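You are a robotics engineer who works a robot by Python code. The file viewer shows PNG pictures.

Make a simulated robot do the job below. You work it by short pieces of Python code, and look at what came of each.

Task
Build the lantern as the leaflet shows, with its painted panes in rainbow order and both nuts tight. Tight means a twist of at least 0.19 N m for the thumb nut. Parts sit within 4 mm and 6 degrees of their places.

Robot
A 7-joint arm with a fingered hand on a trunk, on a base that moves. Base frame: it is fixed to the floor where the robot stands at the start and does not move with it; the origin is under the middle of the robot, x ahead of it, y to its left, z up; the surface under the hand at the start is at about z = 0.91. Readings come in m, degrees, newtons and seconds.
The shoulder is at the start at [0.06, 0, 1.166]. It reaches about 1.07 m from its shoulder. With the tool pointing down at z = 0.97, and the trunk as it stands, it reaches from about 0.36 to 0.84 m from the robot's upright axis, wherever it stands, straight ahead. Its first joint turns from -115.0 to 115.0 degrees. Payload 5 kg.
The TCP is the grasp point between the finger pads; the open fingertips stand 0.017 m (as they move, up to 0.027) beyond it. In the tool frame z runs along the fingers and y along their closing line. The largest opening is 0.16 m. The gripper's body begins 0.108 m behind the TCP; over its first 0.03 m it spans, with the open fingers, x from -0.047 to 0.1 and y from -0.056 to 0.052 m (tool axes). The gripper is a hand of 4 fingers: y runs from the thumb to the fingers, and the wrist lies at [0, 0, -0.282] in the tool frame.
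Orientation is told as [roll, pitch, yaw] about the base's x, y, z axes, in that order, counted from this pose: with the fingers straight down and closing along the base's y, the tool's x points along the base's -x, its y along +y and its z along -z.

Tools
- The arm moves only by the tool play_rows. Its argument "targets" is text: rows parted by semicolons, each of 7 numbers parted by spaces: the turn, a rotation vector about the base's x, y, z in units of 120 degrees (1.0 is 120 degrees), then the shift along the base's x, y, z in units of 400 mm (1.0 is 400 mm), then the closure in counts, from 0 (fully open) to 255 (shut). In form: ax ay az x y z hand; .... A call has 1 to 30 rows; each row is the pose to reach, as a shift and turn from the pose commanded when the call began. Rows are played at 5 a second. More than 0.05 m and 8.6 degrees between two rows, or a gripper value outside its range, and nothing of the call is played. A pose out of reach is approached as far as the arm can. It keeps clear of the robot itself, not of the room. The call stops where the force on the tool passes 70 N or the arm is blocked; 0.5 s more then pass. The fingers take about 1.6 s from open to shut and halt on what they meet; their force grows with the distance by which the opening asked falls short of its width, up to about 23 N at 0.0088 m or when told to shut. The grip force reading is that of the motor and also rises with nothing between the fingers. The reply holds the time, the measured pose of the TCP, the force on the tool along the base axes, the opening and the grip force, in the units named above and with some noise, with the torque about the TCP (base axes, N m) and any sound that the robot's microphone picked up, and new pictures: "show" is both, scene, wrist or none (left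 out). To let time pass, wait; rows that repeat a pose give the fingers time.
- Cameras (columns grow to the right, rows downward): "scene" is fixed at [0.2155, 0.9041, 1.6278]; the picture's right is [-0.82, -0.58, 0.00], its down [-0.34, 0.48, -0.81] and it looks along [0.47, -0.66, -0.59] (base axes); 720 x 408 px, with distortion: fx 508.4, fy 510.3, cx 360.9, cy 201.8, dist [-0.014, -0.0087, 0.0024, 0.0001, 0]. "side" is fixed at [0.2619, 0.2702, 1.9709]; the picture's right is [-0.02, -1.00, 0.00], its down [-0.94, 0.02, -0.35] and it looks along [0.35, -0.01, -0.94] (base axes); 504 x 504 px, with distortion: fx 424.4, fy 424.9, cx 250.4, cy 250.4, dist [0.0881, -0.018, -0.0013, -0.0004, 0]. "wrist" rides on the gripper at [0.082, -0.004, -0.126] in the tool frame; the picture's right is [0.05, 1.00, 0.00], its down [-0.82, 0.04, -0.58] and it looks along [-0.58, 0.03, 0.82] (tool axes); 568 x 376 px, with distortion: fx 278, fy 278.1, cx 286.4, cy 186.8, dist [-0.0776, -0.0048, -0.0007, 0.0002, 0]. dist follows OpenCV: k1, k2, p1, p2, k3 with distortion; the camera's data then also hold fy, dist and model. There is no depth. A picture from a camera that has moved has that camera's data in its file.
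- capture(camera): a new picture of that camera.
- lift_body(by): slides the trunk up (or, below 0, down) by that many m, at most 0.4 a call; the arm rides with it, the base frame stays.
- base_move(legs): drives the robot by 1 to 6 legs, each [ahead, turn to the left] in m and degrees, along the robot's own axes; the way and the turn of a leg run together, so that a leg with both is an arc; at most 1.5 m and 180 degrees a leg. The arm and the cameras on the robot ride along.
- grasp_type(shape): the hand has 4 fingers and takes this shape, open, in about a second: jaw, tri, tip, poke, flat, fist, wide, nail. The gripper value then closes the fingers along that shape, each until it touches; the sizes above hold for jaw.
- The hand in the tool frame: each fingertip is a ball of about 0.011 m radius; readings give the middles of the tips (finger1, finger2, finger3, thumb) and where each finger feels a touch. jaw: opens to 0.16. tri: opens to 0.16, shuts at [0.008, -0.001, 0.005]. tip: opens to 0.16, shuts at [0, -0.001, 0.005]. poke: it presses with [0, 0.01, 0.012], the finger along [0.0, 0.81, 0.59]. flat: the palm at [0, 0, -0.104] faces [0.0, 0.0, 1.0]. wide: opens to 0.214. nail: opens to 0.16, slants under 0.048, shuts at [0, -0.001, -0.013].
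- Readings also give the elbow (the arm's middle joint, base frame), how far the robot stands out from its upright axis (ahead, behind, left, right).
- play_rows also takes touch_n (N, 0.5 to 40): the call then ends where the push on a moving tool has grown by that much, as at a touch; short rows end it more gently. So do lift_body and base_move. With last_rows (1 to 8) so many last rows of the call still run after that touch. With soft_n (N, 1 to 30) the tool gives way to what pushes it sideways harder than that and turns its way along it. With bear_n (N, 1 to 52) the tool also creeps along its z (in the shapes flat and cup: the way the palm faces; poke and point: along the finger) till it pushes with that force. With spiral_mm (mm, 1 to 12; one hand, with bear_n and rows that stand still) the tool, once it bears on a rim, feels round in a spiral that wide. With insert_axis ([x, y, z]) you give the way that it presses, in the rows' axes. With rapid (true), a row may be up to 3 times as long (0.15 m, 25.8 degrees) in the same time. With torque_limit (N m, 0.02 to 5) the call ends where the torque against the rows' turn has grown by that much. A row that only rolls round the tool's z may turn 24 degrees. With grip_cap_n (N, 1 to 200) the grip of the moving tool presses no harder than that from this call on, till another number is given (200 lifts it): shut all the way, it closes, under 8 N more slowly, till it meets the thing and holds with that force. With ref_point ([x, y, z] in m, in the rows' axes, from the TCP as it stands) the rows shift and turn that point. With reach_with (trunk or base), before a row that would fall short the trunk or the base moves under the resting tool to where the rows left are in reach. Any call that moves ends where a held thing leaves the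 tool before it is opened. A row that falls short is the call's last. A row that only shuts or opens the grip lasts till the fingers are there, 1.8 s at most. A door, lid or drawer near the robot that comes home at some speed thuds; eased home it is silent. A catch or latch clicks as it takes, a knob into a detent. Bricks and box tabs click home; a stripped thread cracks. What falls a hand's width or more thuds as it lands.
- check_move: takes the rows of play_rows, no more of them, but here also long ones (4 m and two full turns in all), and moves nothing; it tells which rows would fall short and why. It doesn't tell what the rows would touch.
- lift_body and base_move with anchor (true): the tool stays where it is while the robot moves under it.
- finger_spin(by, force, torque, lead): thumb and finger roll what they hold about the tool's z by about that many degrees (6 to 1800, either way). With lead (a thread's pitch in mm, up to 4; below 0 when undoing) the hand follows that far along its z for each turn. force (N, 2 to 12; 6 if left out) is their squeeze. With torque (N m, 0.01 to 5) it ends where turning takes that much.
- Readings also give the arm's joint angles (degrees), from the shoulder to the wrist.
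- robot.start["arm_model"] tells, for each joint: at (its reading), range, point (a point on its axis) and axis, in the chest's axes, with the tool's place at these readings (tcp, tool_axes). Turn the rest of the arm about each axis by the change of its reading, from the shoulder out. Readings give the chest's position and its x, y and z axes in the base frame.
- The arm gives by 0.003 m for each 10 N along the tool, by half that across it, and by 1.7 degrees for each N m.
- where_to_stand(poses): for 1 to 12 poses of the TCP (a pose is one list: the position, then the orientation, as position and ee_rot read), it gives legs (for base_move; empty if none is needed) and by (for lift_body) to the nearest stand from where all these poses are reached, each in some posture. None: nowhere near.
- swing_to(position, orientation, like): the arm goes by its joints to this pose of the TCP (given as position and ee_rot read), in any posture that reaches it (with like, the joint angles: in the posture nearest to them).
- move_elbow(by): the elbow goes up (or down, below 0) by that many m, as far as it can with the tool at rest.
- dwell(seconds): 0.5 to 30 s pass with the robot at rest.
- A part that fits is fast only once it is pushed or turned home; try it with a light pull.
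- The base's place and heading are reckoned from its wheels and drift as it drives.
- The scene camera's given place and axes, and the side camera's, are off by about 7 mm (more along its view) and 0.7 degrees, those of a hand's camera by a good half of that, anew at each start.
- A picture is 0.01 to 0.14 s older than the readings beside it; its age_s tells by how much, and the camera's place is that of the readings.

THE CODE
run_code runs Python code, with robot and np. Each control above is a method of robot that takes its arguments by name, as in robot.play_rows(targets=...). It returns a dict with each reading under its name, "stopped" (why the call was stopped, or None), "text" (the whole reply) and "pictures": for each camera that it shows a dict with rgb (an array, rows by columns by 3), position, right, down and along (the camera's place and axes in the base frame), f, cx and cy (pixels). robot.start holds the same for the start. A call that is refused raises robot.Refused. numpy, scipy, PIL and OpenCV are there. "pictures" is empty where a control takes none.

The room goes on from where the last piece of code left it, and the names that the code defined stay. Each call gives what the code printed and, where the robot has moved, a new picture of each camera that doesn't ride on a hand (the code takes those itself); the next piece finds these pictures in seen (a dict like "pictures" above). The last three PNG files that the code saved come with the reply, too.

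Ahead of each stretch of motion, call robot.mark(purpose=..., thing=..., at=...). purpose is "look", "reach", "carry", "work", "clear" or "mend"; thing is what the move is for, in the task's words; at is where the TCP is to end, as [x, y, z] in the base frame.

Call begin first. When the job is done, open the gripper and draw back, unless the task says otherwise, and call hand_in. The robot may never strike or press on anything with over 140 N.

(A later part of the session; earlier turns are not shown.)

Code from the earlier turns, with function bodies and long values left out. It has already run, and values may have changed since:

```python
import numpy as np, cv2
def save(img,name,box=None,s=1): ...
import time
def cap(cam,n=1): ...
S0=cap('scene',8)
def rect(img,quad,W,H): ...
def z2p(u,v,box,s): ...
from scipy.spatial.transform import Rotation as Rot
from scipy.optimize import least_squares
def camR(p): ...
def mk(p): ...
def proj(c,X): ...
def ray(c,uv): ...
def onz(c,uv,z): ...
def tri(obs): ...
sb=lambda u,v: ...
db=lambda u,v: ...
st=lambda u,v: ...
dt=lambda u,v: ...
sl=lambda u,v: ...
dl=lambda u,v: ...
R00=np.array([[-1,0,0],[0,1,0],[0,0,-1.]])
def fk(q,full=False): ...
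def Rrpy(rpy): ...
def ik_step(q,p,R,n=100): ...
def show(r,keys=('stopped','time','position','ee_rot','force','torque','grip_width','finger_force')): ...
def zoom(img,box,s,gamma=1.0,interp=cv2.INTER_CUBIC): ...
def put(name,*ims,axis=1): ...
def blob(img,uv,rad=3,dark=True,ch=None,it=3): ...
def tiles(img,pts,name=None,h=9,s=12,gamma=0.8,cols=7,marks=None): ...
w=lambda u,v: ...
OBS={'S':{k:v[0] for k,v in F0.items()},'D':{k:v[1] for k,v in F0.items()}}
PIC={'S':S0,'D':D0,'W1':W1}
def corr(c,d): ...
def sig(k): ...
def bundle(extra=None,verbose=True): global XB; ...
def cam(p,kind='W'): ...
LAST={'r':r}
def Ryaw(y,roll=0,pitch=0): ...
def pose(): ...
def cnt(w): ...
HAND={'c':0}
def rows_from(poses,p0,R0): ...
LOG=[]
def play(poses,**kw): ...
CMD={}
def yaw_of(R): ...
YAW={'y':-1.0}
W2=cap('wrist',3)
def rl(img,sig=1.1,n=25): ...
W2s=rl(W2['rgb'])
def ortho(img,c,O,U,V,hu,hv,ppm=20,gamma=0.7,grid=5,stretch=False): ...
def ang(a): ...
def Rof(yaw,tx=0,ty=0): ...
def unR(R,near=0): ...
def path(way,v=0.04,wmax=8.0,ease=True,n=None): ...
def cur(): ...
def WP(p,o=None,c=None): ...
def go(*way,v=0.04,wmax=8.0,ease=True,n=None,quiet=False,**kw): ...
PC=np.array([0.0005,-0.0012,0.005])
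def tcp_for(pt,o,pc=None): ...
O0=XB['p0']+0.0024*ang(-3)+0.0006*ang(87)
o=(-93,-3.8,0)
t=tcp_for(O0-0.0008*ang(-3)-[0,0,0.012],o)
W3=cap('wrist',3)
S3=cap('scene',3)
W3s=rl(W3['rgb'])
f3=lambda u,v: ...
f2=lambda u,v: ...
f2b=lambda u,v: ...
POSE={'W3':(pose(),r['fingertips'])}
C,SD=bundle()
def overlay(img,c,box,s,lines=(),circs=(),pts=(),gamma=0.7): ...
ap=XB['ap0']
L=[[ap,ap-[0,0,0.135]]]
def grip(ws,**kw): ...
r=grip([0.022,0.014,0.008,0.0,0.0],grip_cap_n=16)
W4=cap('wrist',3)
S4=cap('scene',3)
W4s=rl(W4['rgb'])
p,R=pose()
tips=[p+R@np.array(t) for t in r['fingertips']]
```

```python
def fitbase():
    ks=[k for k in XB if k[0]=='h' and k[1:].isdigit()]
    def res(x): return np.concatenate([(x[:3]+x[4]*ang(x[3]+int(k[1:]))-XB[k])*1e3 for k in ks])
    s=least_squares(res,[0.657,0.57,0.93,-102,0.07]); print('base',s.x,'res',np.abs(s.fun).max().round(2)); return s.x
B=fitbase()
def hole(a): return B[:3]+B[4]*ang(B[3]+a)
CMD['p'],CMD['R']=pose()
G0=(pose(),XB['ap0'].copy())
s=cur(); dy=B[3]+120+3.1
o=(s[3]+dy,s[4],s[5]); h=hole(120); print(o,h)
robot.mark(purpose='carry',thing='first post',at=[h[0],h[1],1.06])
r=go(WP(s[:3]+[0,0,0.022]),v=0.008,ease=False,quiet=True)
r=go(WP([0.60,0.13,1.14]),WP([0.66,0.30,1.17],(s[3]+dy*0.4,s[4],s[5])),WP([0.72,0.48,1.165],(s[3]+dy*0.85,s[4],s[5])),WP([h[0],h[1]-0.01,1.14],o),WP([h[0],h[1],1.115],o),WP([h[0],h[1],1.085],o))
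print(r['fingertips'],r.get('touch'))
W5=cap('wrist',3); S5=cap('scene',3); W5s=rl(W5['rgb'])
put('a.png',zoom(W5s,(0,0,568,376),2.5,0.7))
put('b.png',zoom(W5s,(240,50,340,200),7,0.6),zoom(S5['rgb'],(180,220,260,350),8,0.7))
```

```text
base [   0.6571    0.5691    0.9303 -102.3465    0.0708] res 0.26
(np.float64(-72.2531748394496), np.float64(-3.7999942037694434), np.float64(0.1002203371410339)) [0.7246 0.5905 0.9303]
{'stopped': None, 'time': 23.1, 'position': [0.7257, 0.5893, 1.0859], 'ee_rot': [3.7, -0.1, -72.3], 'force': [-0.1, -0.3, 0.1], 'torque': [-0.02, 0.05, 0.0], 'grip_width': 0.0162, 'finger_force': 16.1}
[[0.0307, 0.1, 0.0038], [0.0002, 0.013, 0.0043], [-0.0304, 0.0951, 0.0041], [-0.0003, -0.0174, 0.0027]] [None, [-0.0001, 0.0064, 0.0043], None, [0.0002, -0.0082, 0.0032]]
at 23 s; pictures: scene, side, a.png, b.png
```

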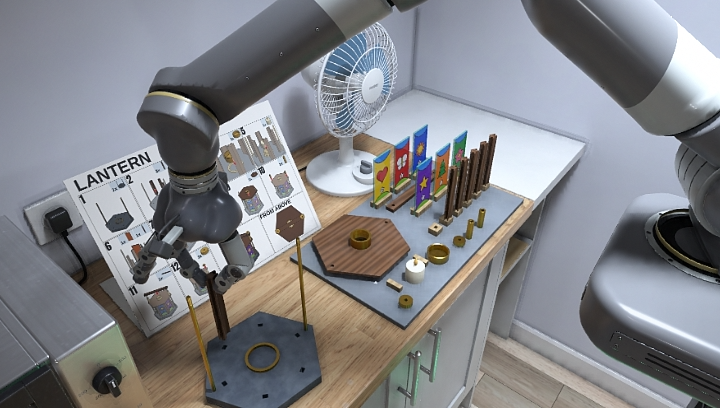

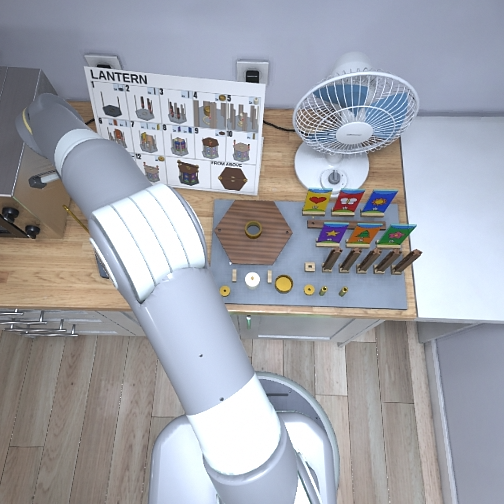

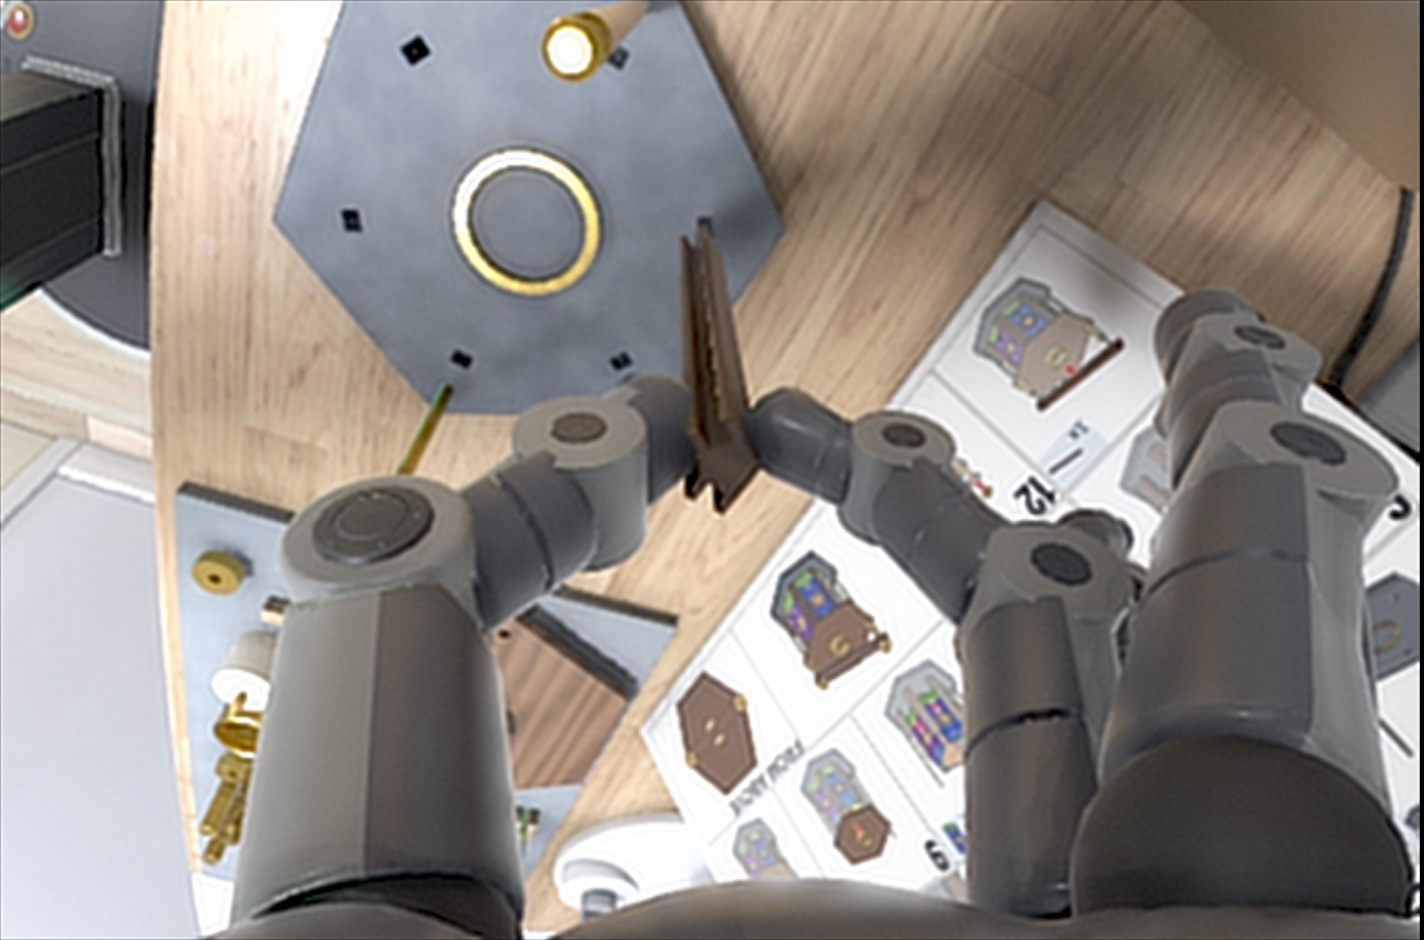

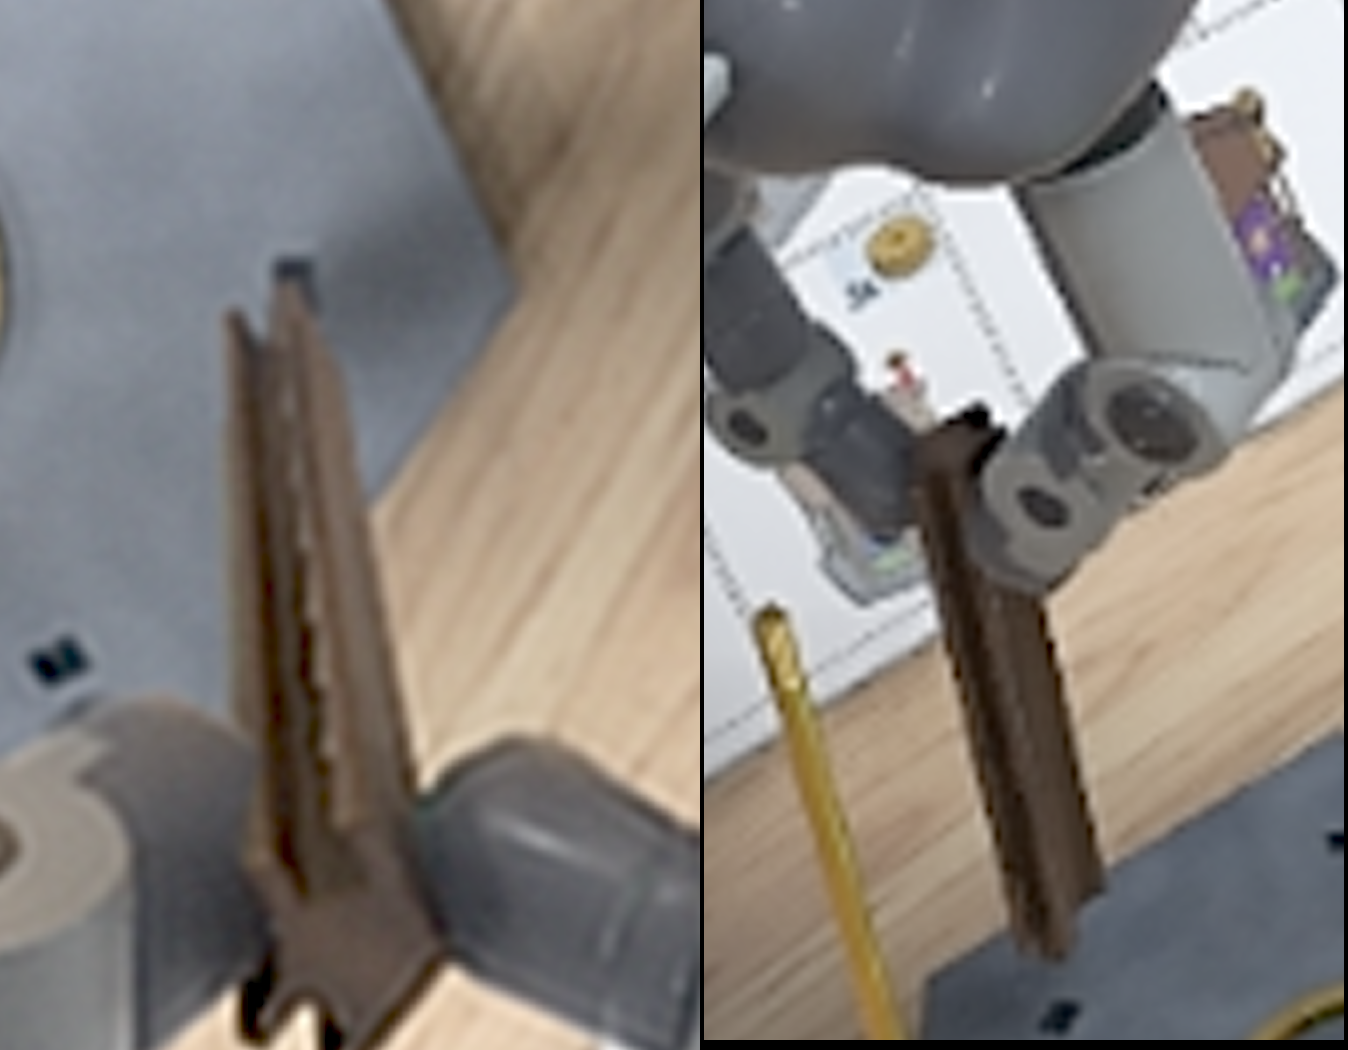

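```python
PIC['W5']=W5; POSE['W5']=(pose(),r['fingertips'])
OBS['W5']={'h240':blob(W5['rgb'],w(414,50),7),'h300':blob(W5['rgb'],w(351,220),6.5),'h0':blob(W5['rgb'],w(461,359),5.5),'h60':blob(W5['rgb'],w(622,361),5.5),'nutA':blob(W5['rgb'],w(214,578),2.6),'roofhL':blob(W5['rgb'],w(504,634),3),'rod180':w(568,50),'lfBL':w(1040,199),'lfBR':w(640,735),'c120':w(786,225),'c300':w(272,218)}
tiles(W5s,OBS['W5'],'a.png',h=10,s=8,cols=6)
def hexcon(C,G,x):
    H=np.array([G('h%d'%a) for a in range(0,360,60)]); c=H.mean(0); z=(H[:,0]-c[0])+1j*(H[:,1]-c[1]); ph=np.exp(1j*np.radians(np.arange(0,360,60)))
    e=z-(z/ph).mean()*ph; return np.r_[e.real,e.imag]/0.00005
C,SD=bundle(hexcon); B=fitbase()
for k in ['ap0','ap1','trayFL','h0','h120','rod0','rod180']: print(k,XB[k],(SD[k]*1e3).round(1))
put('b.png',ortho(W5s,C['W5'],hole(240),ang(B[3]+240),ang(B[3]+330),8,8,20,grid=2),ortho(W5s,C['W5'],hole(300),ang(B[3]+300),ang(B[3]+30),8,8,20,grid=2),ortho(W5s,C['W5'],hole(0),ang(B[3]),ang(B[3]+90),8,8,20,grid=2),ortho(W5s,C['W5'],hole(120),ang(B[3]+120),ang(B[3]+210),8,8,20,grid=2))
put('c.png',zoom(S5['rgb'],(420,215,455,245),14,0.8),zoom(seen['side']['rgb'],(298,255,325,280),16,0.8))
```

```text
S [-7.2 -3.   2.6] [ 0.1   0.02 -0.32] +- [2.1 3.  2.2] [0.13 0.11 0.1 ]
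D [-0.6 -1.6 -1.2] [-0.44  0.27  0.18] +- [2.9 3.1 3.1] [0.16 0.15 0.08]
W [-2.6  0.3 -1.9] [-0.02 -0.26 -0.16] +- [0.7 1.9 2.7] [0.11 0.09 0.09]
S rms 0.29 []
D rms 0.23 []
W1 rms 0.29 []
W2 rms 0.31 []
W3 rms 0.12 []
W5 rms 0.34 []
base [   0.6589    0.569     0.9289 -102.4164    0.0709] res 0.04
ap0 [0.5964 0.1061 1.0674] [0.7 1.8 4.1]
ap1 [0.5937 0.0617 1.0664] [0.7 2.3 4. ]
trayFL [0.5066 0.3683 0.92  ] [0.9 1.  3.4]
h0 [0.6436 0.4998 0.9289] [0.7 0.8 3.3]
h120 [0.7265 0.5904 0.9289] [0.8 0.8 3.3]
rod0 [0.6398 0.4825 1.1345] [1.3 1.2 3.5]
rod180 [0.6785 0.6557 1.1354] [0.8 0.9 3.3]
at 23 s; pictures: a.png, b.png, c.png
```

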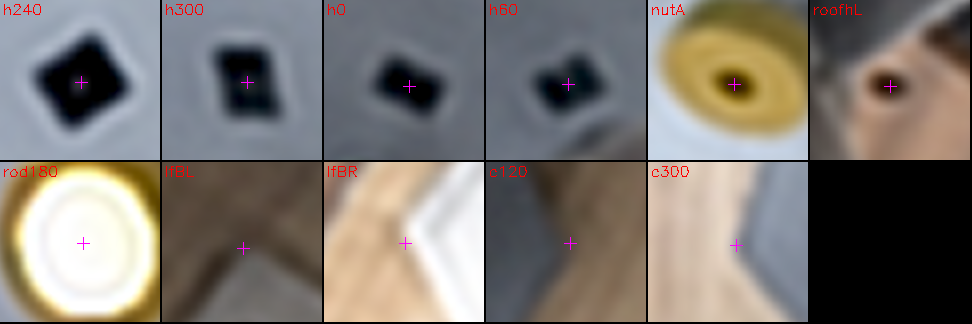

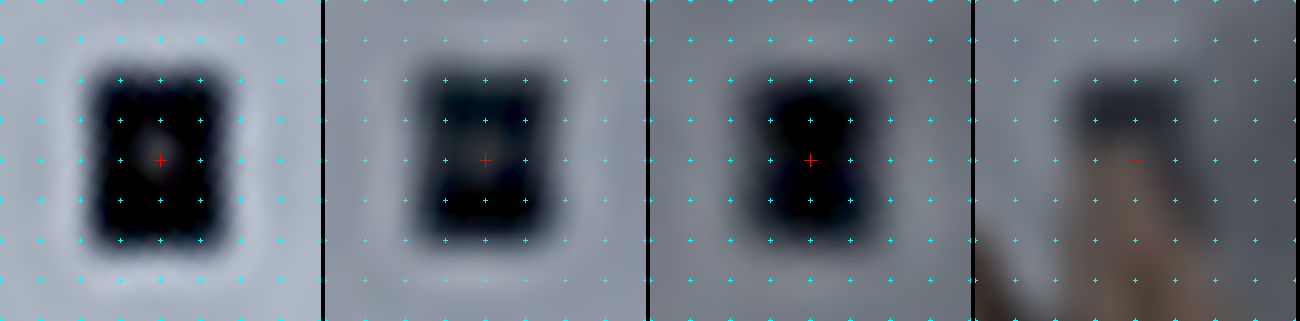

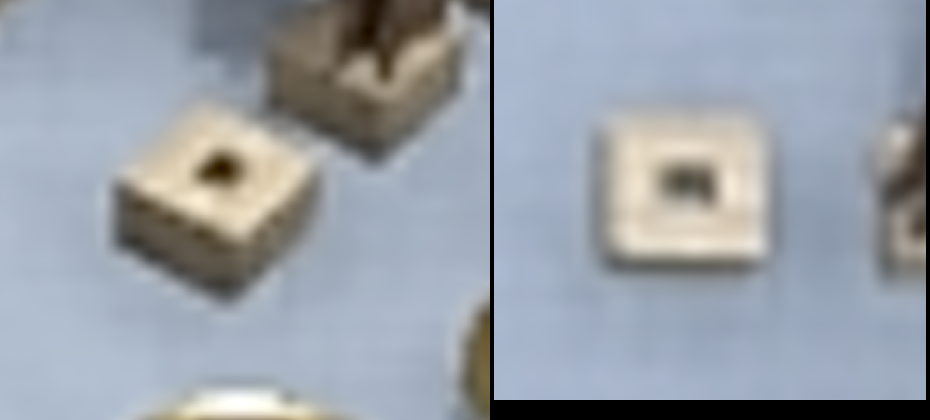

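```python
from scipy.spatial import ConvexHull
def prism(poly,z0,z1,name):
    poly=np.array(poly,float)*1e-3; poly=poly[ConvexHull(poly).vertices]; N=[];D=[]
    for a,b in zip(poly,np.roll(poly,-1,0)):
        n=np.array([b[1]-a[1],a[0]-b[0]]); n/=np.linalg.norm(n); N.append([n[0],n[1],0]); D.append(n@a)
    N+=[[0,0,1],[0,0,-1]]; D+=[z1*1e-3,-z0*1e-3]
    return dict(N=np.array(N),D=np.array(D),name=name,poly=poly,z=(z0*1e-3,z1*1e-3))
def rectp(a,b,c=(0,0)): return [(c[0]+i*a/2,c[1]+j*b/2) for i,j in((-1,-1),(1,-1),(1,1),(-1,1))]
def circp(rad,n=16,c=(0,0)): return [(c[0]+rad*np.cos(t),c[1]+rad*np.sin(t)) for t in np.arange(n)*2*np.pi/n]
def post_model(h=4.3,g=2.25,s0=6.5,s1=11.5,H=135):
    P=[]; core=[(h/0.866,0)]
    for sg in(1,-1):
        wv=np.array([-0.5,0.866*sg]); nv=np.array([0.866,0.5*sg])
        core+=[s0*wv+h*nv,s0*wv-h*nv]
        for a,b in((g,h),(-h,-g)): P.append(prism([s0*wv+a*nv,s0*wv+b*nv,s1*wv+a*nv,s1*wv+b*nv],0,H,'lip%d%d'%(sg,a>0)))
    return [prism(core,0,H,'core')]+P
def wire(parts,R,t):
    L=[]
    for P in parts:
        for z in P['z']: L.append(np.c_[np.r_[P['poly'],P['poly'][:1]],np.full(len(P['poly'])+1,z)]@R.T+t)
        if len(P['poly'])<=8:
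            for v in P['poly']: L.append(np.array([[*v,P['z'][0]],[*v,P['z'][1]]])@R.T+t)
    return L
def cast(o,d,objs):
    """objs: list of (parts,R,t). gives label, local z"""
    best=np.full(len(d),np.inf,np.float32); lab=np.full(len(d),-1,np.int32); zz=np.zeros(len(d),np.float32); k=0
    for parts,R,t in objs:
        ol=R.T@(o-t); dl=(d@np.float32(R))
        for P in parts:
            den=dl@np.float32(P['N'].T); num=np.float32(P['D']-P['N']@ol)
            with np.errstate(divide='ignore',invalid='ignore'): tt=num/den
            te=np.where(den<0,tt,-np.inf); tin=te.max(1); tout=np.where(den>0,tt,np.inf).min(1)
            hit=np.nonzero((tin<tout)&(tin<best)&(tin>0))[0]
            best[hit]=tin[hit]; lab[hit]=k+te[hit].argmax(1); zz[hit]=ol[2]+tin[hit]*dl[hit,2]; k+=len(P['D'])
    return lab,zz,k
def capmask(c,shape,caps):
    m=np.zeros(shape[:2],np.uint8)
    for a,b,rad in caps:
        for X in np.linspace(a,b,12):
            z=(X-c['t'])@c['R'][:,2]
            if z>0.02:
                uv=proj(c,X); rr=rad*c['f']/z*(np.linalg.norm(X-c['t'])/z)**0.5
                if np.abs(uv).max()<3000: cv2.circle(m,(int(round(uv[0])),int(round(uv[1]))),int(np.ceil(rr)),1,-1)
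    return m>0
class View:
    def __init__(s,img,c,objs,sig,bg=None,excl=None,margin=4,ss=4,cell=14,wt=1.0,lin=False):
        s.c=c; s.sig=sig; s.ss=ss; s.wt=wt; s.lin=lin
        V=np.concatenate([np.concatenate(wire(*o)) for o in objs]); uv=proj(c,V); Hh,Ww=img.shape[:2]
        x0,y0=np.maximum(np.floor(uv.min(0)).astype(int)-margin-5,0); x1,y1=np.minimum(np.ceil(uv.max(0)).astype(int)+margin+6,[Ww,Hh]); s.box=(x0,y0,x1,y1); s.h,s.w=y1-y0,x1-x0
        m=np.zeros((s.h,s.w),np.uint8)
        for parts,R,t in objs:
            for P in parts: cv2.fillConvexPoly(m,cv2.convexHull(np.int32(np.round(proj(c,np.concatenate(wire([P],R,t)))-[x0,y0]))),1)
        K=lambda n:cv2.getStructuringElement(cv2.MORPH_ELLIPSE,(2*n+1,2*n+1))
        s.m=cv2.dilate(m,K(margin))>0; big=cv2.dilate(m,K(margin+2))>0
        if excl is not None: s.m&=~excl[y0:y1,x0:x1]
        s.yy,s.xx=np.nonzero(big); rng=np.random.default_rng(0); n=len(s.yy)
        g=(np.stack(np.meshgrid(np.arange(ss),np.arange(ss)),-1).reshape(1,-1,2)+rng.random((n,ss*ss,2)))/ss-0.5
        s.d=np.float32(ray(c,(np.c_[s.xx+x0,s.yy+y0][:,None]+g).reshape(-1,2))); s.pix=np.repeat(s.yy*s.w+s.xx,ss*ss)
        s.img=np.float32(img[y0:y1,x0:x1]); tr=(lambda a:255*(a/255)**2.2) if lin else (lambda a:a); s.y=tr(s.img[s.m])
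        my,mx=np.nonzero(s.m); hat=lambda a,n:np.clip(1-np.abs(a[:,None]/cell-np.arange(n)),0,None)
        Bs=(hat(my,int(s.h/cell)+2)[:,:,None]*hat(mx,int(s.w/cell)+2)[:,None,:]).reshape(len(my),-1); s.B=Bs[:,Bs.sum(0)>0.3]
        s.bg=None if bg is None else tr(np.float32(bg[y0:y1,x0:x1])[s.m]); s.W=np.ones(len(my))
    def res(s,objs,sig=None,full=False):
        lab,zz,k=cast(s.c['t'],s.d,objs); hit=lab>=0; N=s.h*s.w
        used,li=np.unique(lab[hit],return_inverse=True); k=len(used); idx=s.pix[hit]*k+li
        A=np.bincount(idx,minlength=N*k).reshape(s.h,s.w,k); z=(zz[hit]-0.06)/0.06
        Z=np.bincount(idx,z,minlength=N*k).reshape(s.h,s.w,k)
        A=np.float32(np.concatenate([A,Z],2))/s.ss**2
        A=np.concatenate([cv2.GaussianBlur(A[...,i:i+128],(0,0),sig or s.sig).reshape(s.h,s.w,-1) for i in range(0,2*k,128)],2)[s.m]
        al=A[:,:k].sum(1); out=[]; mod=[]
        for ch in range(3):
            bgc=s.bg[:,ch] if s.bg is not None else np.full(len(al),np.median(s.y[al<0.2,ch]))
            M=np.c_[al,(1-al)*bgc/100,A,((1-al)*bgc/100)[:,None]*s.B]*s.W[:,None]
            lam=np.r_[1e-6,1e-6,np.full(k,0.05),np.full(k,0.1),np.full(s.B.shape[1],0.03)]
            co=np.linalg.solve(M.T@M+np.diag(lam),M.T@(s.y[:,ch]*s.W)); e=M@co-s.y[:,ch]*s.W
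            out.append(e); mod.append(s.y[:,ch]+e/s.W)
        if full:
            o=s.img.copy()*0.4; mm=np.array(mod).T.clip(0,255); o[s.m]=255*(mm/255)**(1/2.2) if s.lin else mm; return o
        return np.concatenate(out)*s.wt
    def reweight(s,objs,c=6):
        s.W[:]=1; e=np.sqrt((s.res(objs).reshape(3,-1)**2).mean(0))/s.wt; s.W=1/np.sqrt(1+(e/c)**2)
def gn(f,x0,step,prior=None,it=8,verbose=True,noise=8.0,pre=None):
    x=np.array(x0,float); step=np.array(step,float); pr=np.full(len(x),1e6) if prior is None else np.array(prior,float); xp=x.copy()
    F=lambda x:np.r_[f(x)/noise,(x-xp)/pr]
    for i in range(it):
        if pre and i in(2,4): pre(x)
        r0=F(x); J=np.array([(F(x+np.eye(len(x))[j]*step[j])-F(x-np.eye(len(x))[j]*step[j]))/(2*step[j]) for j in range(len(x))]).T
        dx=-np.linalg.solve(J.T@J,J.T@r0); cs=[(np.sum(F(x+a*dx)**2),a) for a in(0,0.4,1,2)]; a=min(cs)[1]; x=x+a*dx
        if np.abs(a*dx/step).max()<0.05 and (not pre or i>=4): break
    sd=np.sqrt(np.diag(np.linalg.inv(J.T@J)))
    if verbose: print('fit',x.round(2),'sd',sd.round(2),'rms',np.sqrt((f(x)**2).mean()).round(2),'it',i)
    return x,sd
def Rz(a): return Rot.from_euler('z',a,degrees=True).as_matrix()
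def moved(R,t,x,piv=(0,0,0)):
    """x: mm shift in local axes, degrees about local axes at the pivot"""
    piv=np.array(piv,float); Rn=R@Rot.from_rotvec(np.radians(x[3:6])).as_matrix(); return Rn,t+R@(np.array(x[:3])*1e-3+piv)-Rn@piv
def fingercaps(r,pad=0.002):
    p,R=np.array(r['position']),Rrpy(r['ee_rot']); T=np.array(r['fingertips']); caps=[]
    for t,sg,rad in((T[1],1,0.011),(T[3],-1,0.012)):
        dip=t+[0,sg*0.018,-0.014]; pip=t+[0,sg*0.04,-0.04]
        caps+=[(p+R@t,p+R@dip,rad+pad),(p+R@(dip+[-.006,0,0]),p+R@(dip+[.006,0,0]),0.013+pad),(p+R@dip,p+R@pip,0.014+pad)]
    return caps
R5=LAST['r']; R3=[l for l in LOG if l['time']==16.1][0]
# post in holder (W3, W2), with the holder block
Rh=Rz(-3.1); th=XB['ap0']-0.005*ang(-3.1); th[2]-=0.135
def objsH(x):
    R,t=moved(Rh,th,np.r_[x[0],x[1],x[2],0,0,x[3]])
    return [(post_model(*x[4:9])+[prism(rectp(x[9],x[10],x[11:13]),-12,0,'holder')],R,t)]
x0=[0,0,0,0,4.3,2.25,6.5,11.5,135,22,25,0,0]
ob=objsH(x0)
far=lambda c,shape:capmask(c,shape,[(XB['ap1']-[0.007,-0.002,0.0],XB['ap1']-[0.007,-0.002,0.14],0.0)])
V3=View(W3['rgb'],C['W3'],ob,1.15); V2=View(W2['rgb'],C['W2'],ob,1.15); VS=View(S0['rgb'],C['S'],ob,0.5,bg=S5['rgb'],wt=0.5)
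t0=time.time(); VV=[V3,V2,VS]
xh,_=gn(lambda x:np.concatenate([v.res(objsH(x)) for v in VV]),x0,[.25,.25,.5,1,.2,.2,.3,.3,.5,.4,.4,.3,.3],pre=lambda x:[v.reweight(objsH(x)) for v in VV]); print(time.time()-t0)
def cmpv(v,ob,s=6,g=0.6): return [overlay(v.img,dict(v.c,cx=v.c['cx']-v.box[0],cy=v.c['cy']-v.box[1]),(0,0,v.w,v.h),s,[],gamma=g),zoom(v.res(ob,full=True),(0,0,v.w,v.h),s,g)]
put('a.png',*cmpv(V3,objsH(xh)),*cmpv(V2,objsH(xh)),*cmpv(VS,objsH(xh)))
```

```text
fit [ -1.02   0.65   6.55   0.05   5.24   2.52   5.6   11.22 128.45  19.09  15.67  -0.34   4.66] sd [0.04 0.08 0.27 0.14 0.03 0.02 0.09 0.07 0.26 0.11 0.25 0.07 0.16] rms 2.84 it 7
57.776838541030884
at 23 s; pictures: a.png
```

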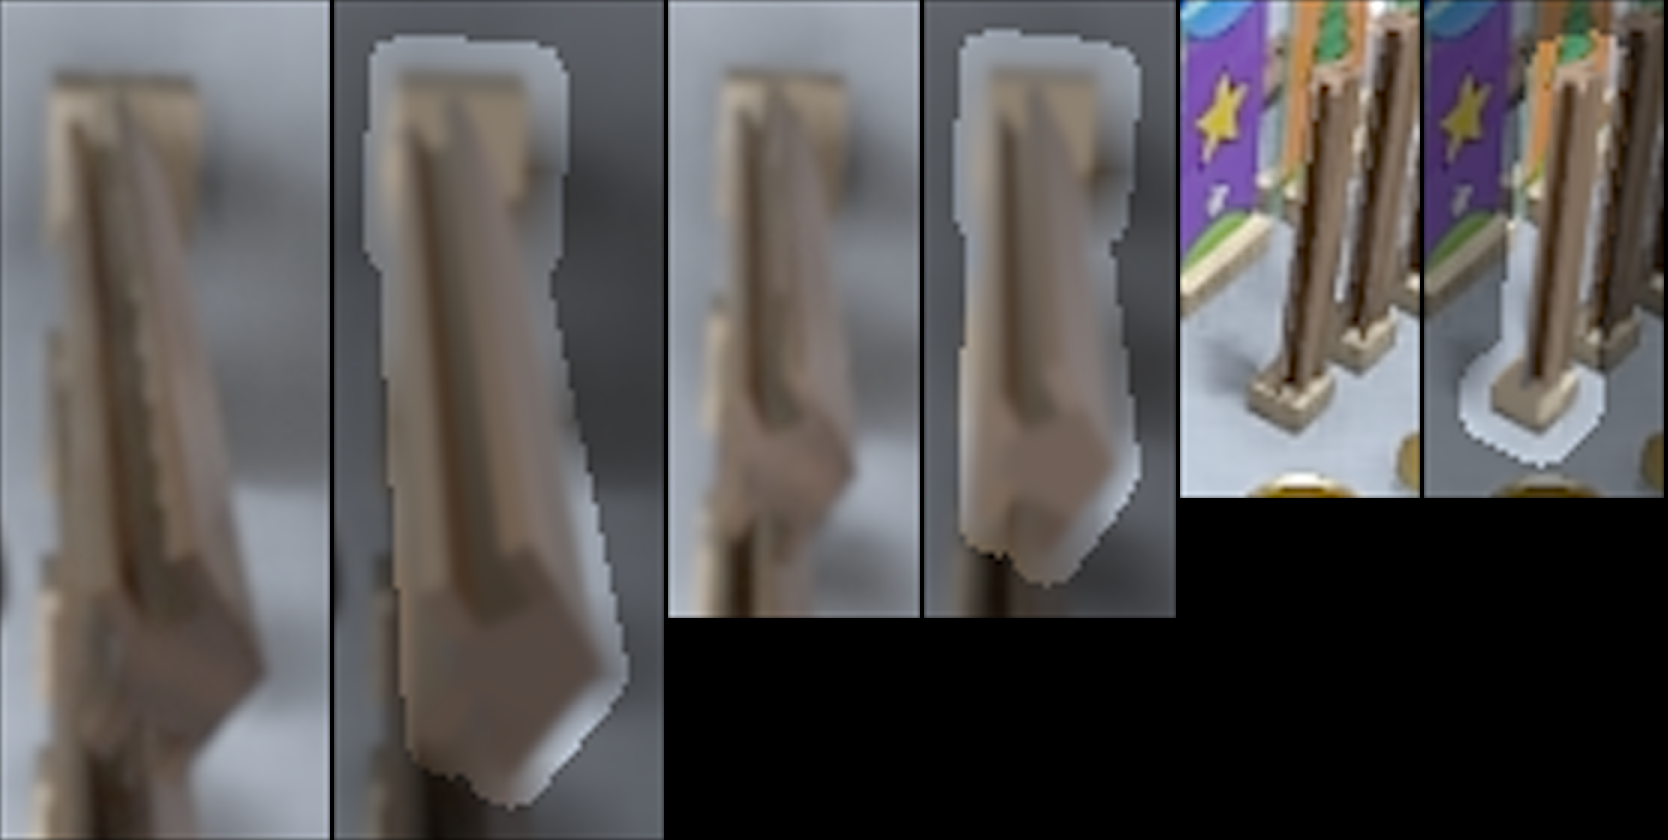

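```python
SH=[5.1,2.5,5.6,11.2,129]
h=hole(120); Rg=Rz(B[3]+120); tg=h+[0,0,0.034]
def objsP(x): 
    R,t=moved(Rg,tg,x[:6]); return [(post_model(*x[6:11]),R,t)]
x0=np.r_[0,0,0,0,0,0,SH]
caps=fingercaps(R5)
V5=View(W5['rgb'],C['W5'],objsP(x0),1.15,excl=capmask(C['W5'],W5['rgb'].shape,caps+[(h,h,0.006)]),margin=6)
VS=View(S5['rgb'],C['S'],objsP(x0),0.5,bg=S0['rgb'],excl=capmask(C['S'],S5['rgb'].shape,caps),wt=0.6,margin=4)
VV=[V5,VS]
xp,_=gn(lambda x:np.concatenate([v.res(objsP(x)) for v in VV]),x0,[.3,.3,.5,.2,.2,1,.2,.2,.3,.3,.5],it=10,pre=lambda x:[v.reweight(objsP(x)) for v in VV])
for s_ in(0.9,1.0,1.15,1.3): print(s_,np.sqrt((V5.res(objsP(xp),s_)**2).mean()))
for s_ in(0.3,0.4,0.5,0.6): print(s_,np.sqrt((VS.res(objsP(xp),s_)**2).mean()))
put('a.png',*cmpv(V5,objsP(xp)),*cmpv(VS,objsP(xp),8))
```

```text
fit [  0.43  -1.55   4.12   0.46   0.04  -3.62   4.95   2.74   3.98  13.34 125.05] sd [0.07 0.1  0.3  0.07 0.04 0.13 0.03 0.03 0.13 0.05 0.34] rms 2.76 it 7
0.9 3.1869028194596902
1.0 3.0517036401424606
1.15 2.969384527245286
1.3 3.017097984941021
0.3 2.232315563521033
0.4 2.1840315018152587
0.5 2.2308796963913813
0.6 2.4351630952991865
at 23 s; pictures: a.png
```

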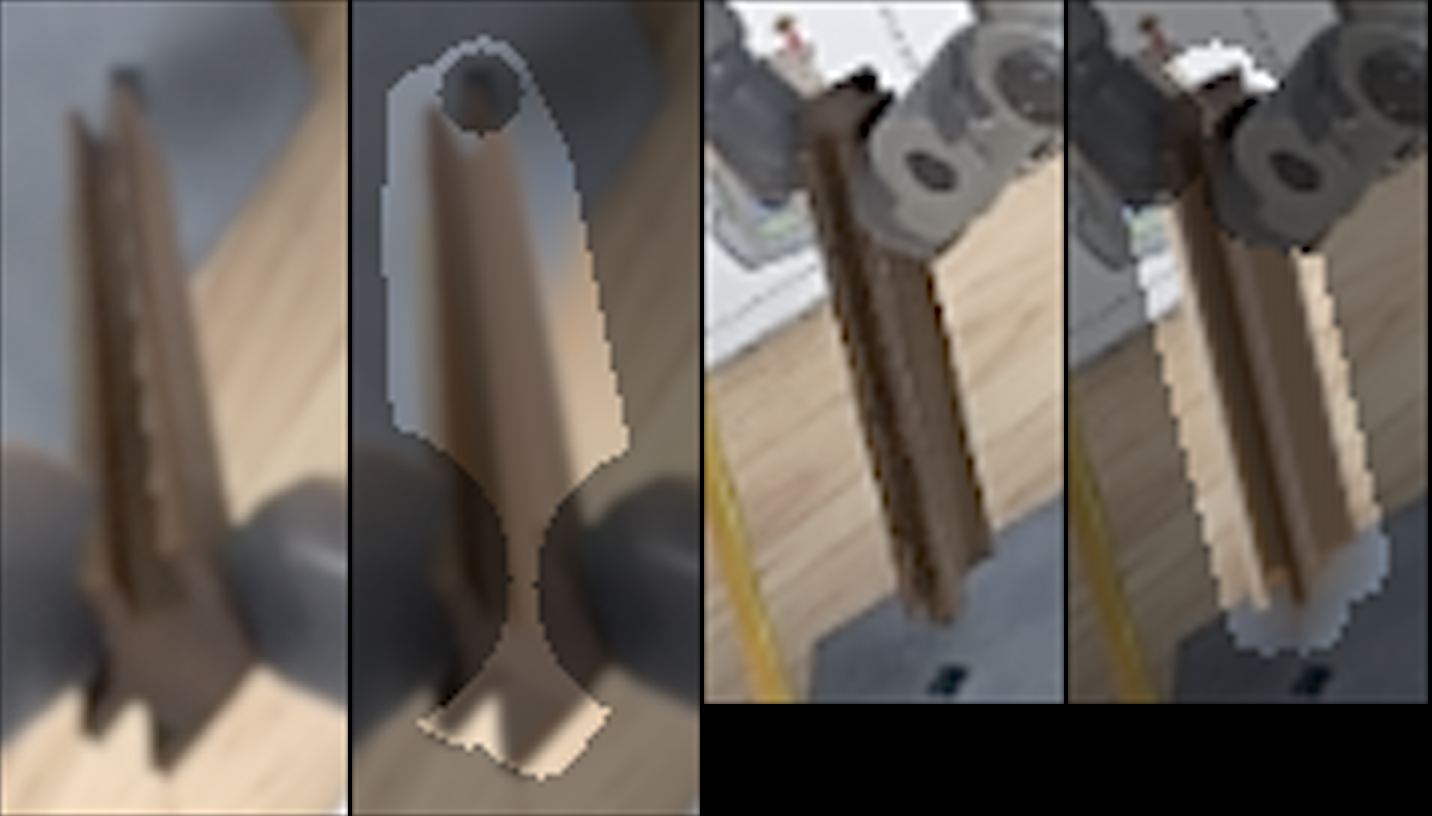

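```python
Rp,tp=moved(Rh,th,np.r_[xh[:3],0,0,xh[3]])
def rel(cA,cB,R,t):
    Q=cB['R']@cA['R'].T; return Q@R, Q@(t-cA['t'])+cB['t']
R5p,t5p=rel(cam(W4),cam(W5),Rp,tp)
def tol(R,t,Rg,tg): return np.r_[Rg.T@(t-tg)*1e3,np.degrees(Rot.from_matrix(Rg.T@R).as_rotvec())]
print('pred',tol(R5p,t5p,Rg,tg).round(2))
PM=post_model(5.1,2.5,5.6,11.2,128.5)+[prism(rectp(5.6,8),-9,0,'tenon')]
top=t5p+R5p@[0,0,0.1285]
put('a.png',ortho(W5s,C['W5'],top,R5p[:,0],R5p[:,1],16,18,14,0.55,stretch=True),overlay(W5s,C['W5'],(262,80,308,210),8,wire(PM,R5p,t5p),gamma=0.55),zoom(S5['rgb'],(205,315,240,352),14,0.6))
put('b.png',zoom(W5s,(264,80,298,116),18,0.55),overlay(S5['rgb'],C['S'],(205,315,240,352),18,wire(PM,R5p,t5p),gamma=0.6))
```

```text
pred [-1.34 -0.38  3.24 -0.06  0.1   0.1 ]
at 23 s; pictures: a.png, b.png
```

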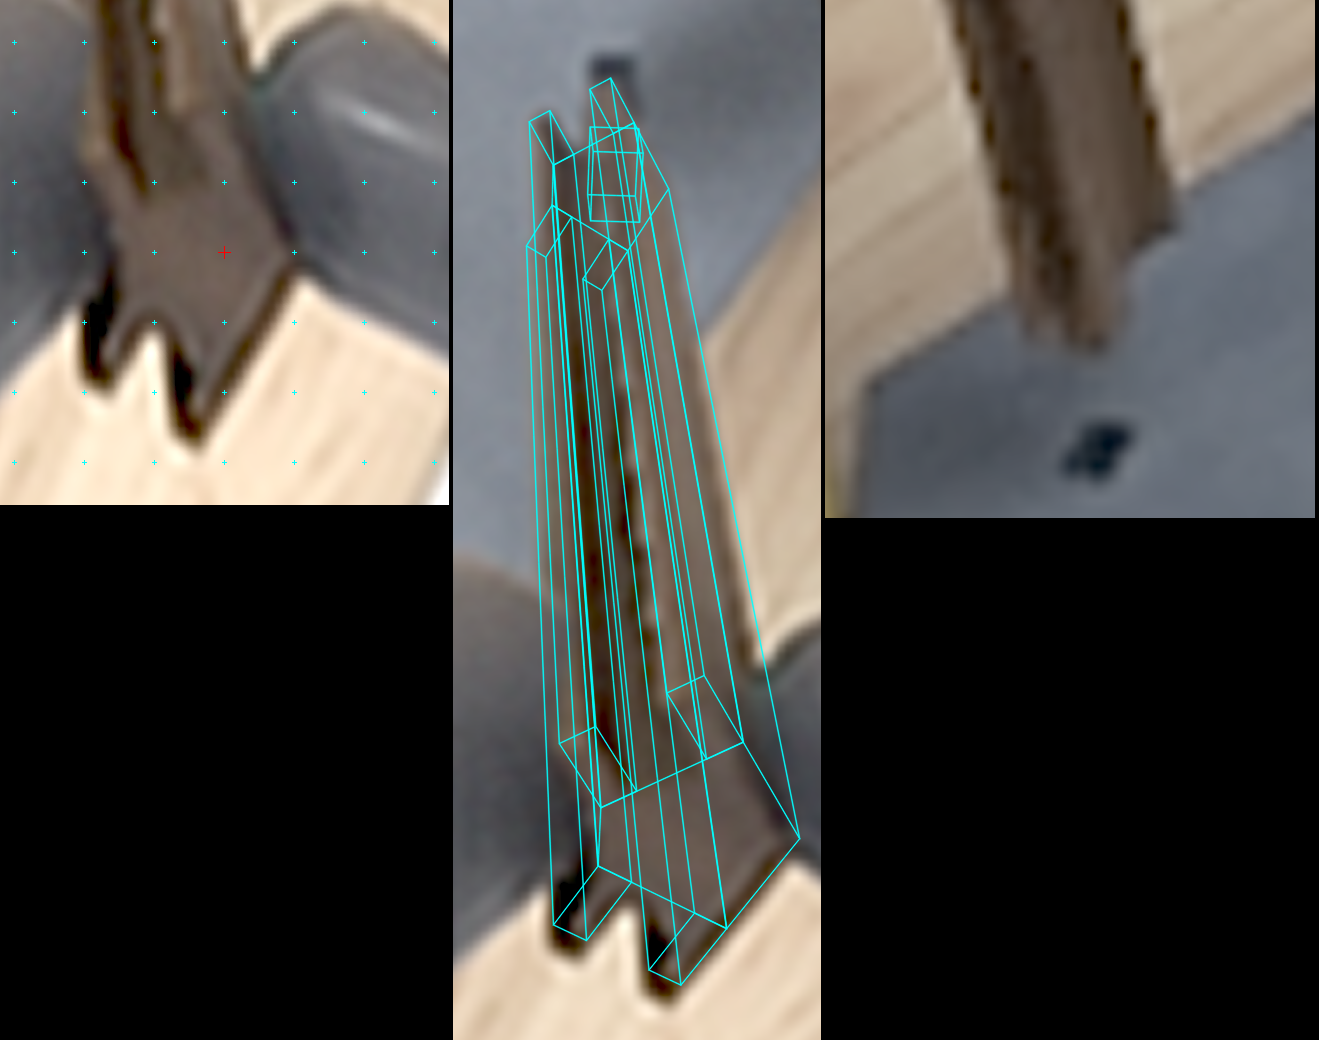

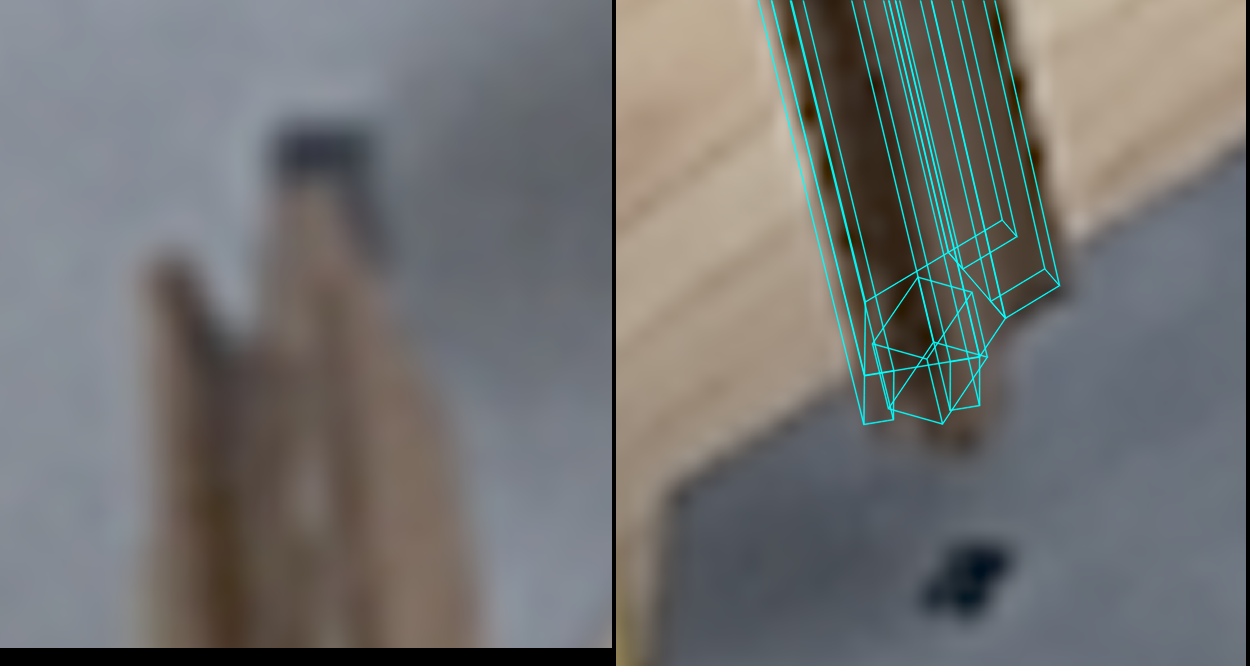

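```python
def post_full(h=5.0,g=2.5,s0=5.6,s1=11.5,H=130,T=9): return post_model(h,g,s0,s1,H)+[prism(rectp(5.6,8),-T,0,'tenon')]
def oP(x):
    R,t=moved(R5p,t5p,x[:6]); return [(post_full(*x[6:12]),R,t)]
def oH(x):
    R,t=moved(Rp,tp,np.r_[x[12:15],0,0,0]); return [(post_model(*x[6:11])+[prism(rectp(x[15],x[16],(x[17],0)),-11+x[18],x[18],'holder')],R,t)]
def oE(x):
    R,t=moved(Rp,tp,np.r_[x[12:15],0,0,0]); return [([prism(rectp(x[15],x[16],(x[17],0)),-11+x[18],x[18],'holder'),prism(rectp(6.2,8.8,(x[17],0)),x[18],x[18]+0.05,'hole')],R,t)]
x0=np.r_[0,0,-1.5,0,0,0, 5.0,2.5,5.6,11.5,130,9, 0,0,-1.5, 20,22,0,-2]
V5=View(W5['rgb'],C['W5'],oP(x0),1.15,excl=capmask(C['W5'],W5['rgb'].shape,fingercaps(R5,0.0)+[(h+0.004*ang(B[3]+210),h+0.002*ang(B[3]+120),0.003)]),margin=5,cell=8,ss=3)
VS5=View(S5['rgb'],C['S'],oP(x0),0.42,bg=S0['rgb'],excl=capmask(C['S'],S5['rgb'].shape,caps),wt=0.8,margin=3)
V3=View(W3['rgb'],C['W3'],oH(x0),1.15,cell=8,ss=3); V2=View(W2['rgb'],C['W2'],oH(x0),1.15,cell=8,ss=3); VS0=View(S0['rgb'],C['S'],oH(x0),0.42,bg=S5['rgb'],wt=0.5)
VE=View(S5['rgb'],C['S'],oE(x0),0.42,margin=2,wt=0.8)
VO=[(V5,oP),(VS5,oP),(V3,oH),(V2,oH),(VS0,oH),(VE,oE)]
t0=time.time()
xj,_=gn(lambda x:np.concatenate([v.res(o(x)) for v,o in VO]),x0,[.3,.3,.5,.15,.15,1, .2,.2,.3,.3,.6,1, .3,.3,.6,.5,.5,.3,.6],prior=[3,3,3,1,1,1,.3,.3,.5,.5,3,2,2,2,3,2,2,1,4],it=7,pre=lambda x:[v.reweight(o(x),10) for v,o in VO]); print(time.time()-t0)
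print('rel to hole',tol(*oP(xj)[0][1:],Rg,h).round(2), 'holder', oH(xj)[0][2])
put('a.png',*cmpv(V5,oP(xj),5),*cmpv(VS5,oP(xj),7),*cmpv(VE,oE(xj),8))
```

```text
fit [  0.26  -1.25  -3.17   0.39  -0.07   0.21   4.96   2.62   6.36  11.92 130.58  11.69   0.44  -0.53  -2.17  18.71  24.72  -0.94  -1.8 ] sd [0.04 0.06 0.1  0.03 0.02 0.08 0.01 0.01 0.04 0.03 0.12 0.46 0.02 0.05 0.15 0.08 0.12 0.04 0.15] rms 3.35 it 5
96.21657681465149
rel to hole [-1.09 -1.63 34.07  0.33  0.03  0.3 ] holder [0.5909 0.1065 0.9368]
at 23 s; pictures: a.png
```

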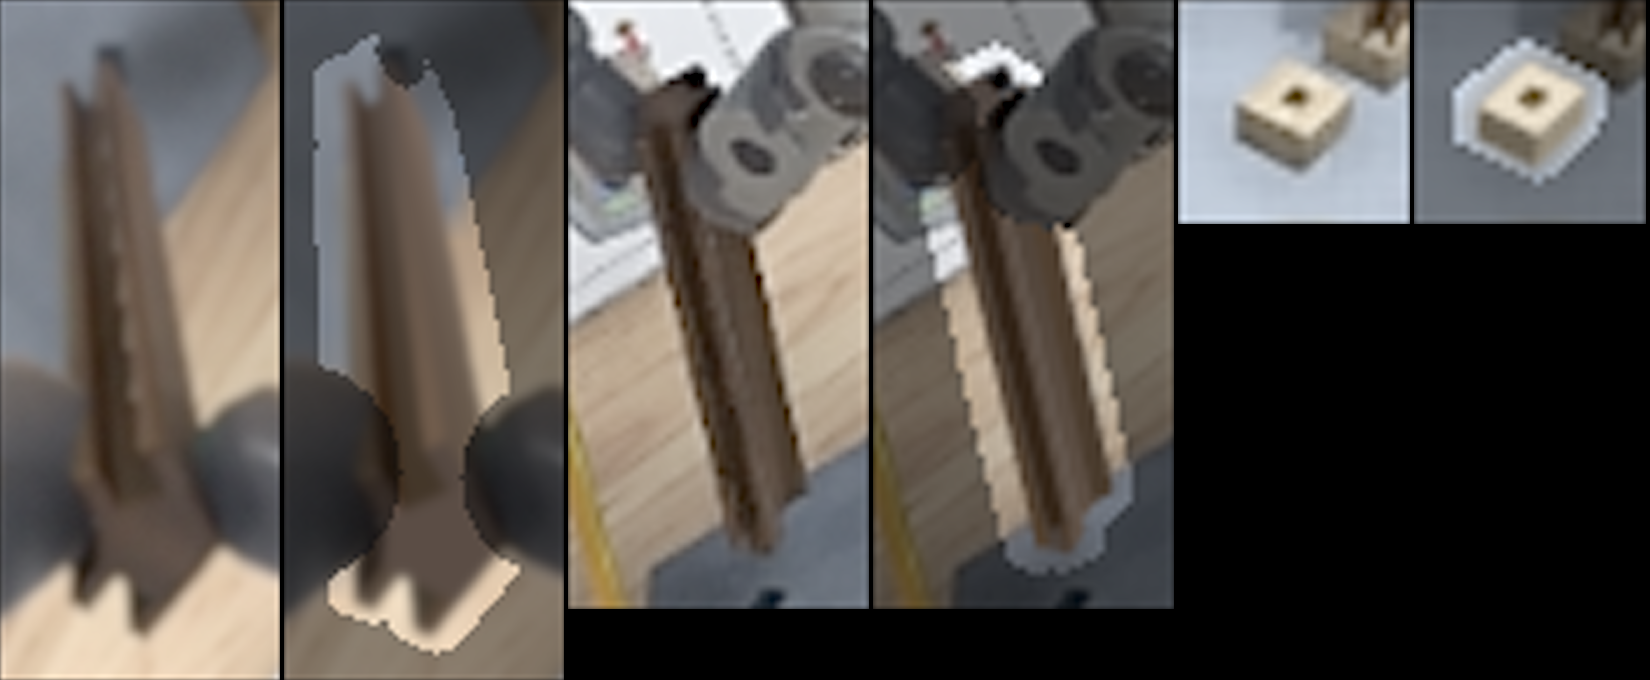

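```python
Rq,tq=oH(xj)[0][1:]
def drawpoly(o,polys,hu,hv,ppm,col=(255,255,0)):
    for P in polys:
        P=np.array(P); cv2.polylines(o,[np.int32(np.round(np.c_[(P[:,0]+hu)*ppm,(hv-P[:,1])*ppm]*16))],True,col,1,cv2.LINE_AA,4)
    return o
SH=xj[6:11]; polys=[P['poly']*1e3 for P in post_model(*SH)]
T=[]
for img,c in((W3s,C['W3']),(W2s,C['W2'])):
    T.append(drawpoly(ortho(img,c,tq-[0,0,0.001],Rq[:,0],Rq[:,1],15,18,14,0.6,stretch=True),polys,15,18,14))
T.append(ortho(seen['side']['rgb'],C['D'],tq-[0,0,0.0018],Rq[:,0],Rq[:,1],15,18,14,0.9))
T.append(ortho(S5['rgb'],C['S'],tq-[0,0,0.0018],Rq[:,0],Rq[:,1],15,18,14,0.9))
put('a.png',*T)
def oH2(x):
    R,t=moved(Rq,tq,np.r_[x[0:3],x[3],x[4],0]); return [(post_model(*SH)+[prism(rectp(x[5],x[6],(x[7],0)),-11,0,'holder')],R,t)]
for v in(V3,V2):
    gn(lambda x:v.res(oH2(x)),[0,0,0,0,0,18.7,24.7,-1],[.3,.3,.6,.15,.15,.5,.5,.3],prior=[2,2,1,1,1,2,2,2],it=5)
```

```text
fit [-0.03  0.23  1.86 -0.44 -0.12 17.4  26.35 -1.07] sd [0.06 0.12 0.22 0.06 0.03 0.15 0.26 0.09] rms 3.46 it 4
fit [-0.02 -0.02  0.42 -0.09 -0.01 17.59 25.57 -1.16] sd [0.09 0.2  0.45 0.09 0.05 0.22 0.45 0.14] rms 3.4 it 3
at 23 s; pictures: a.png
```

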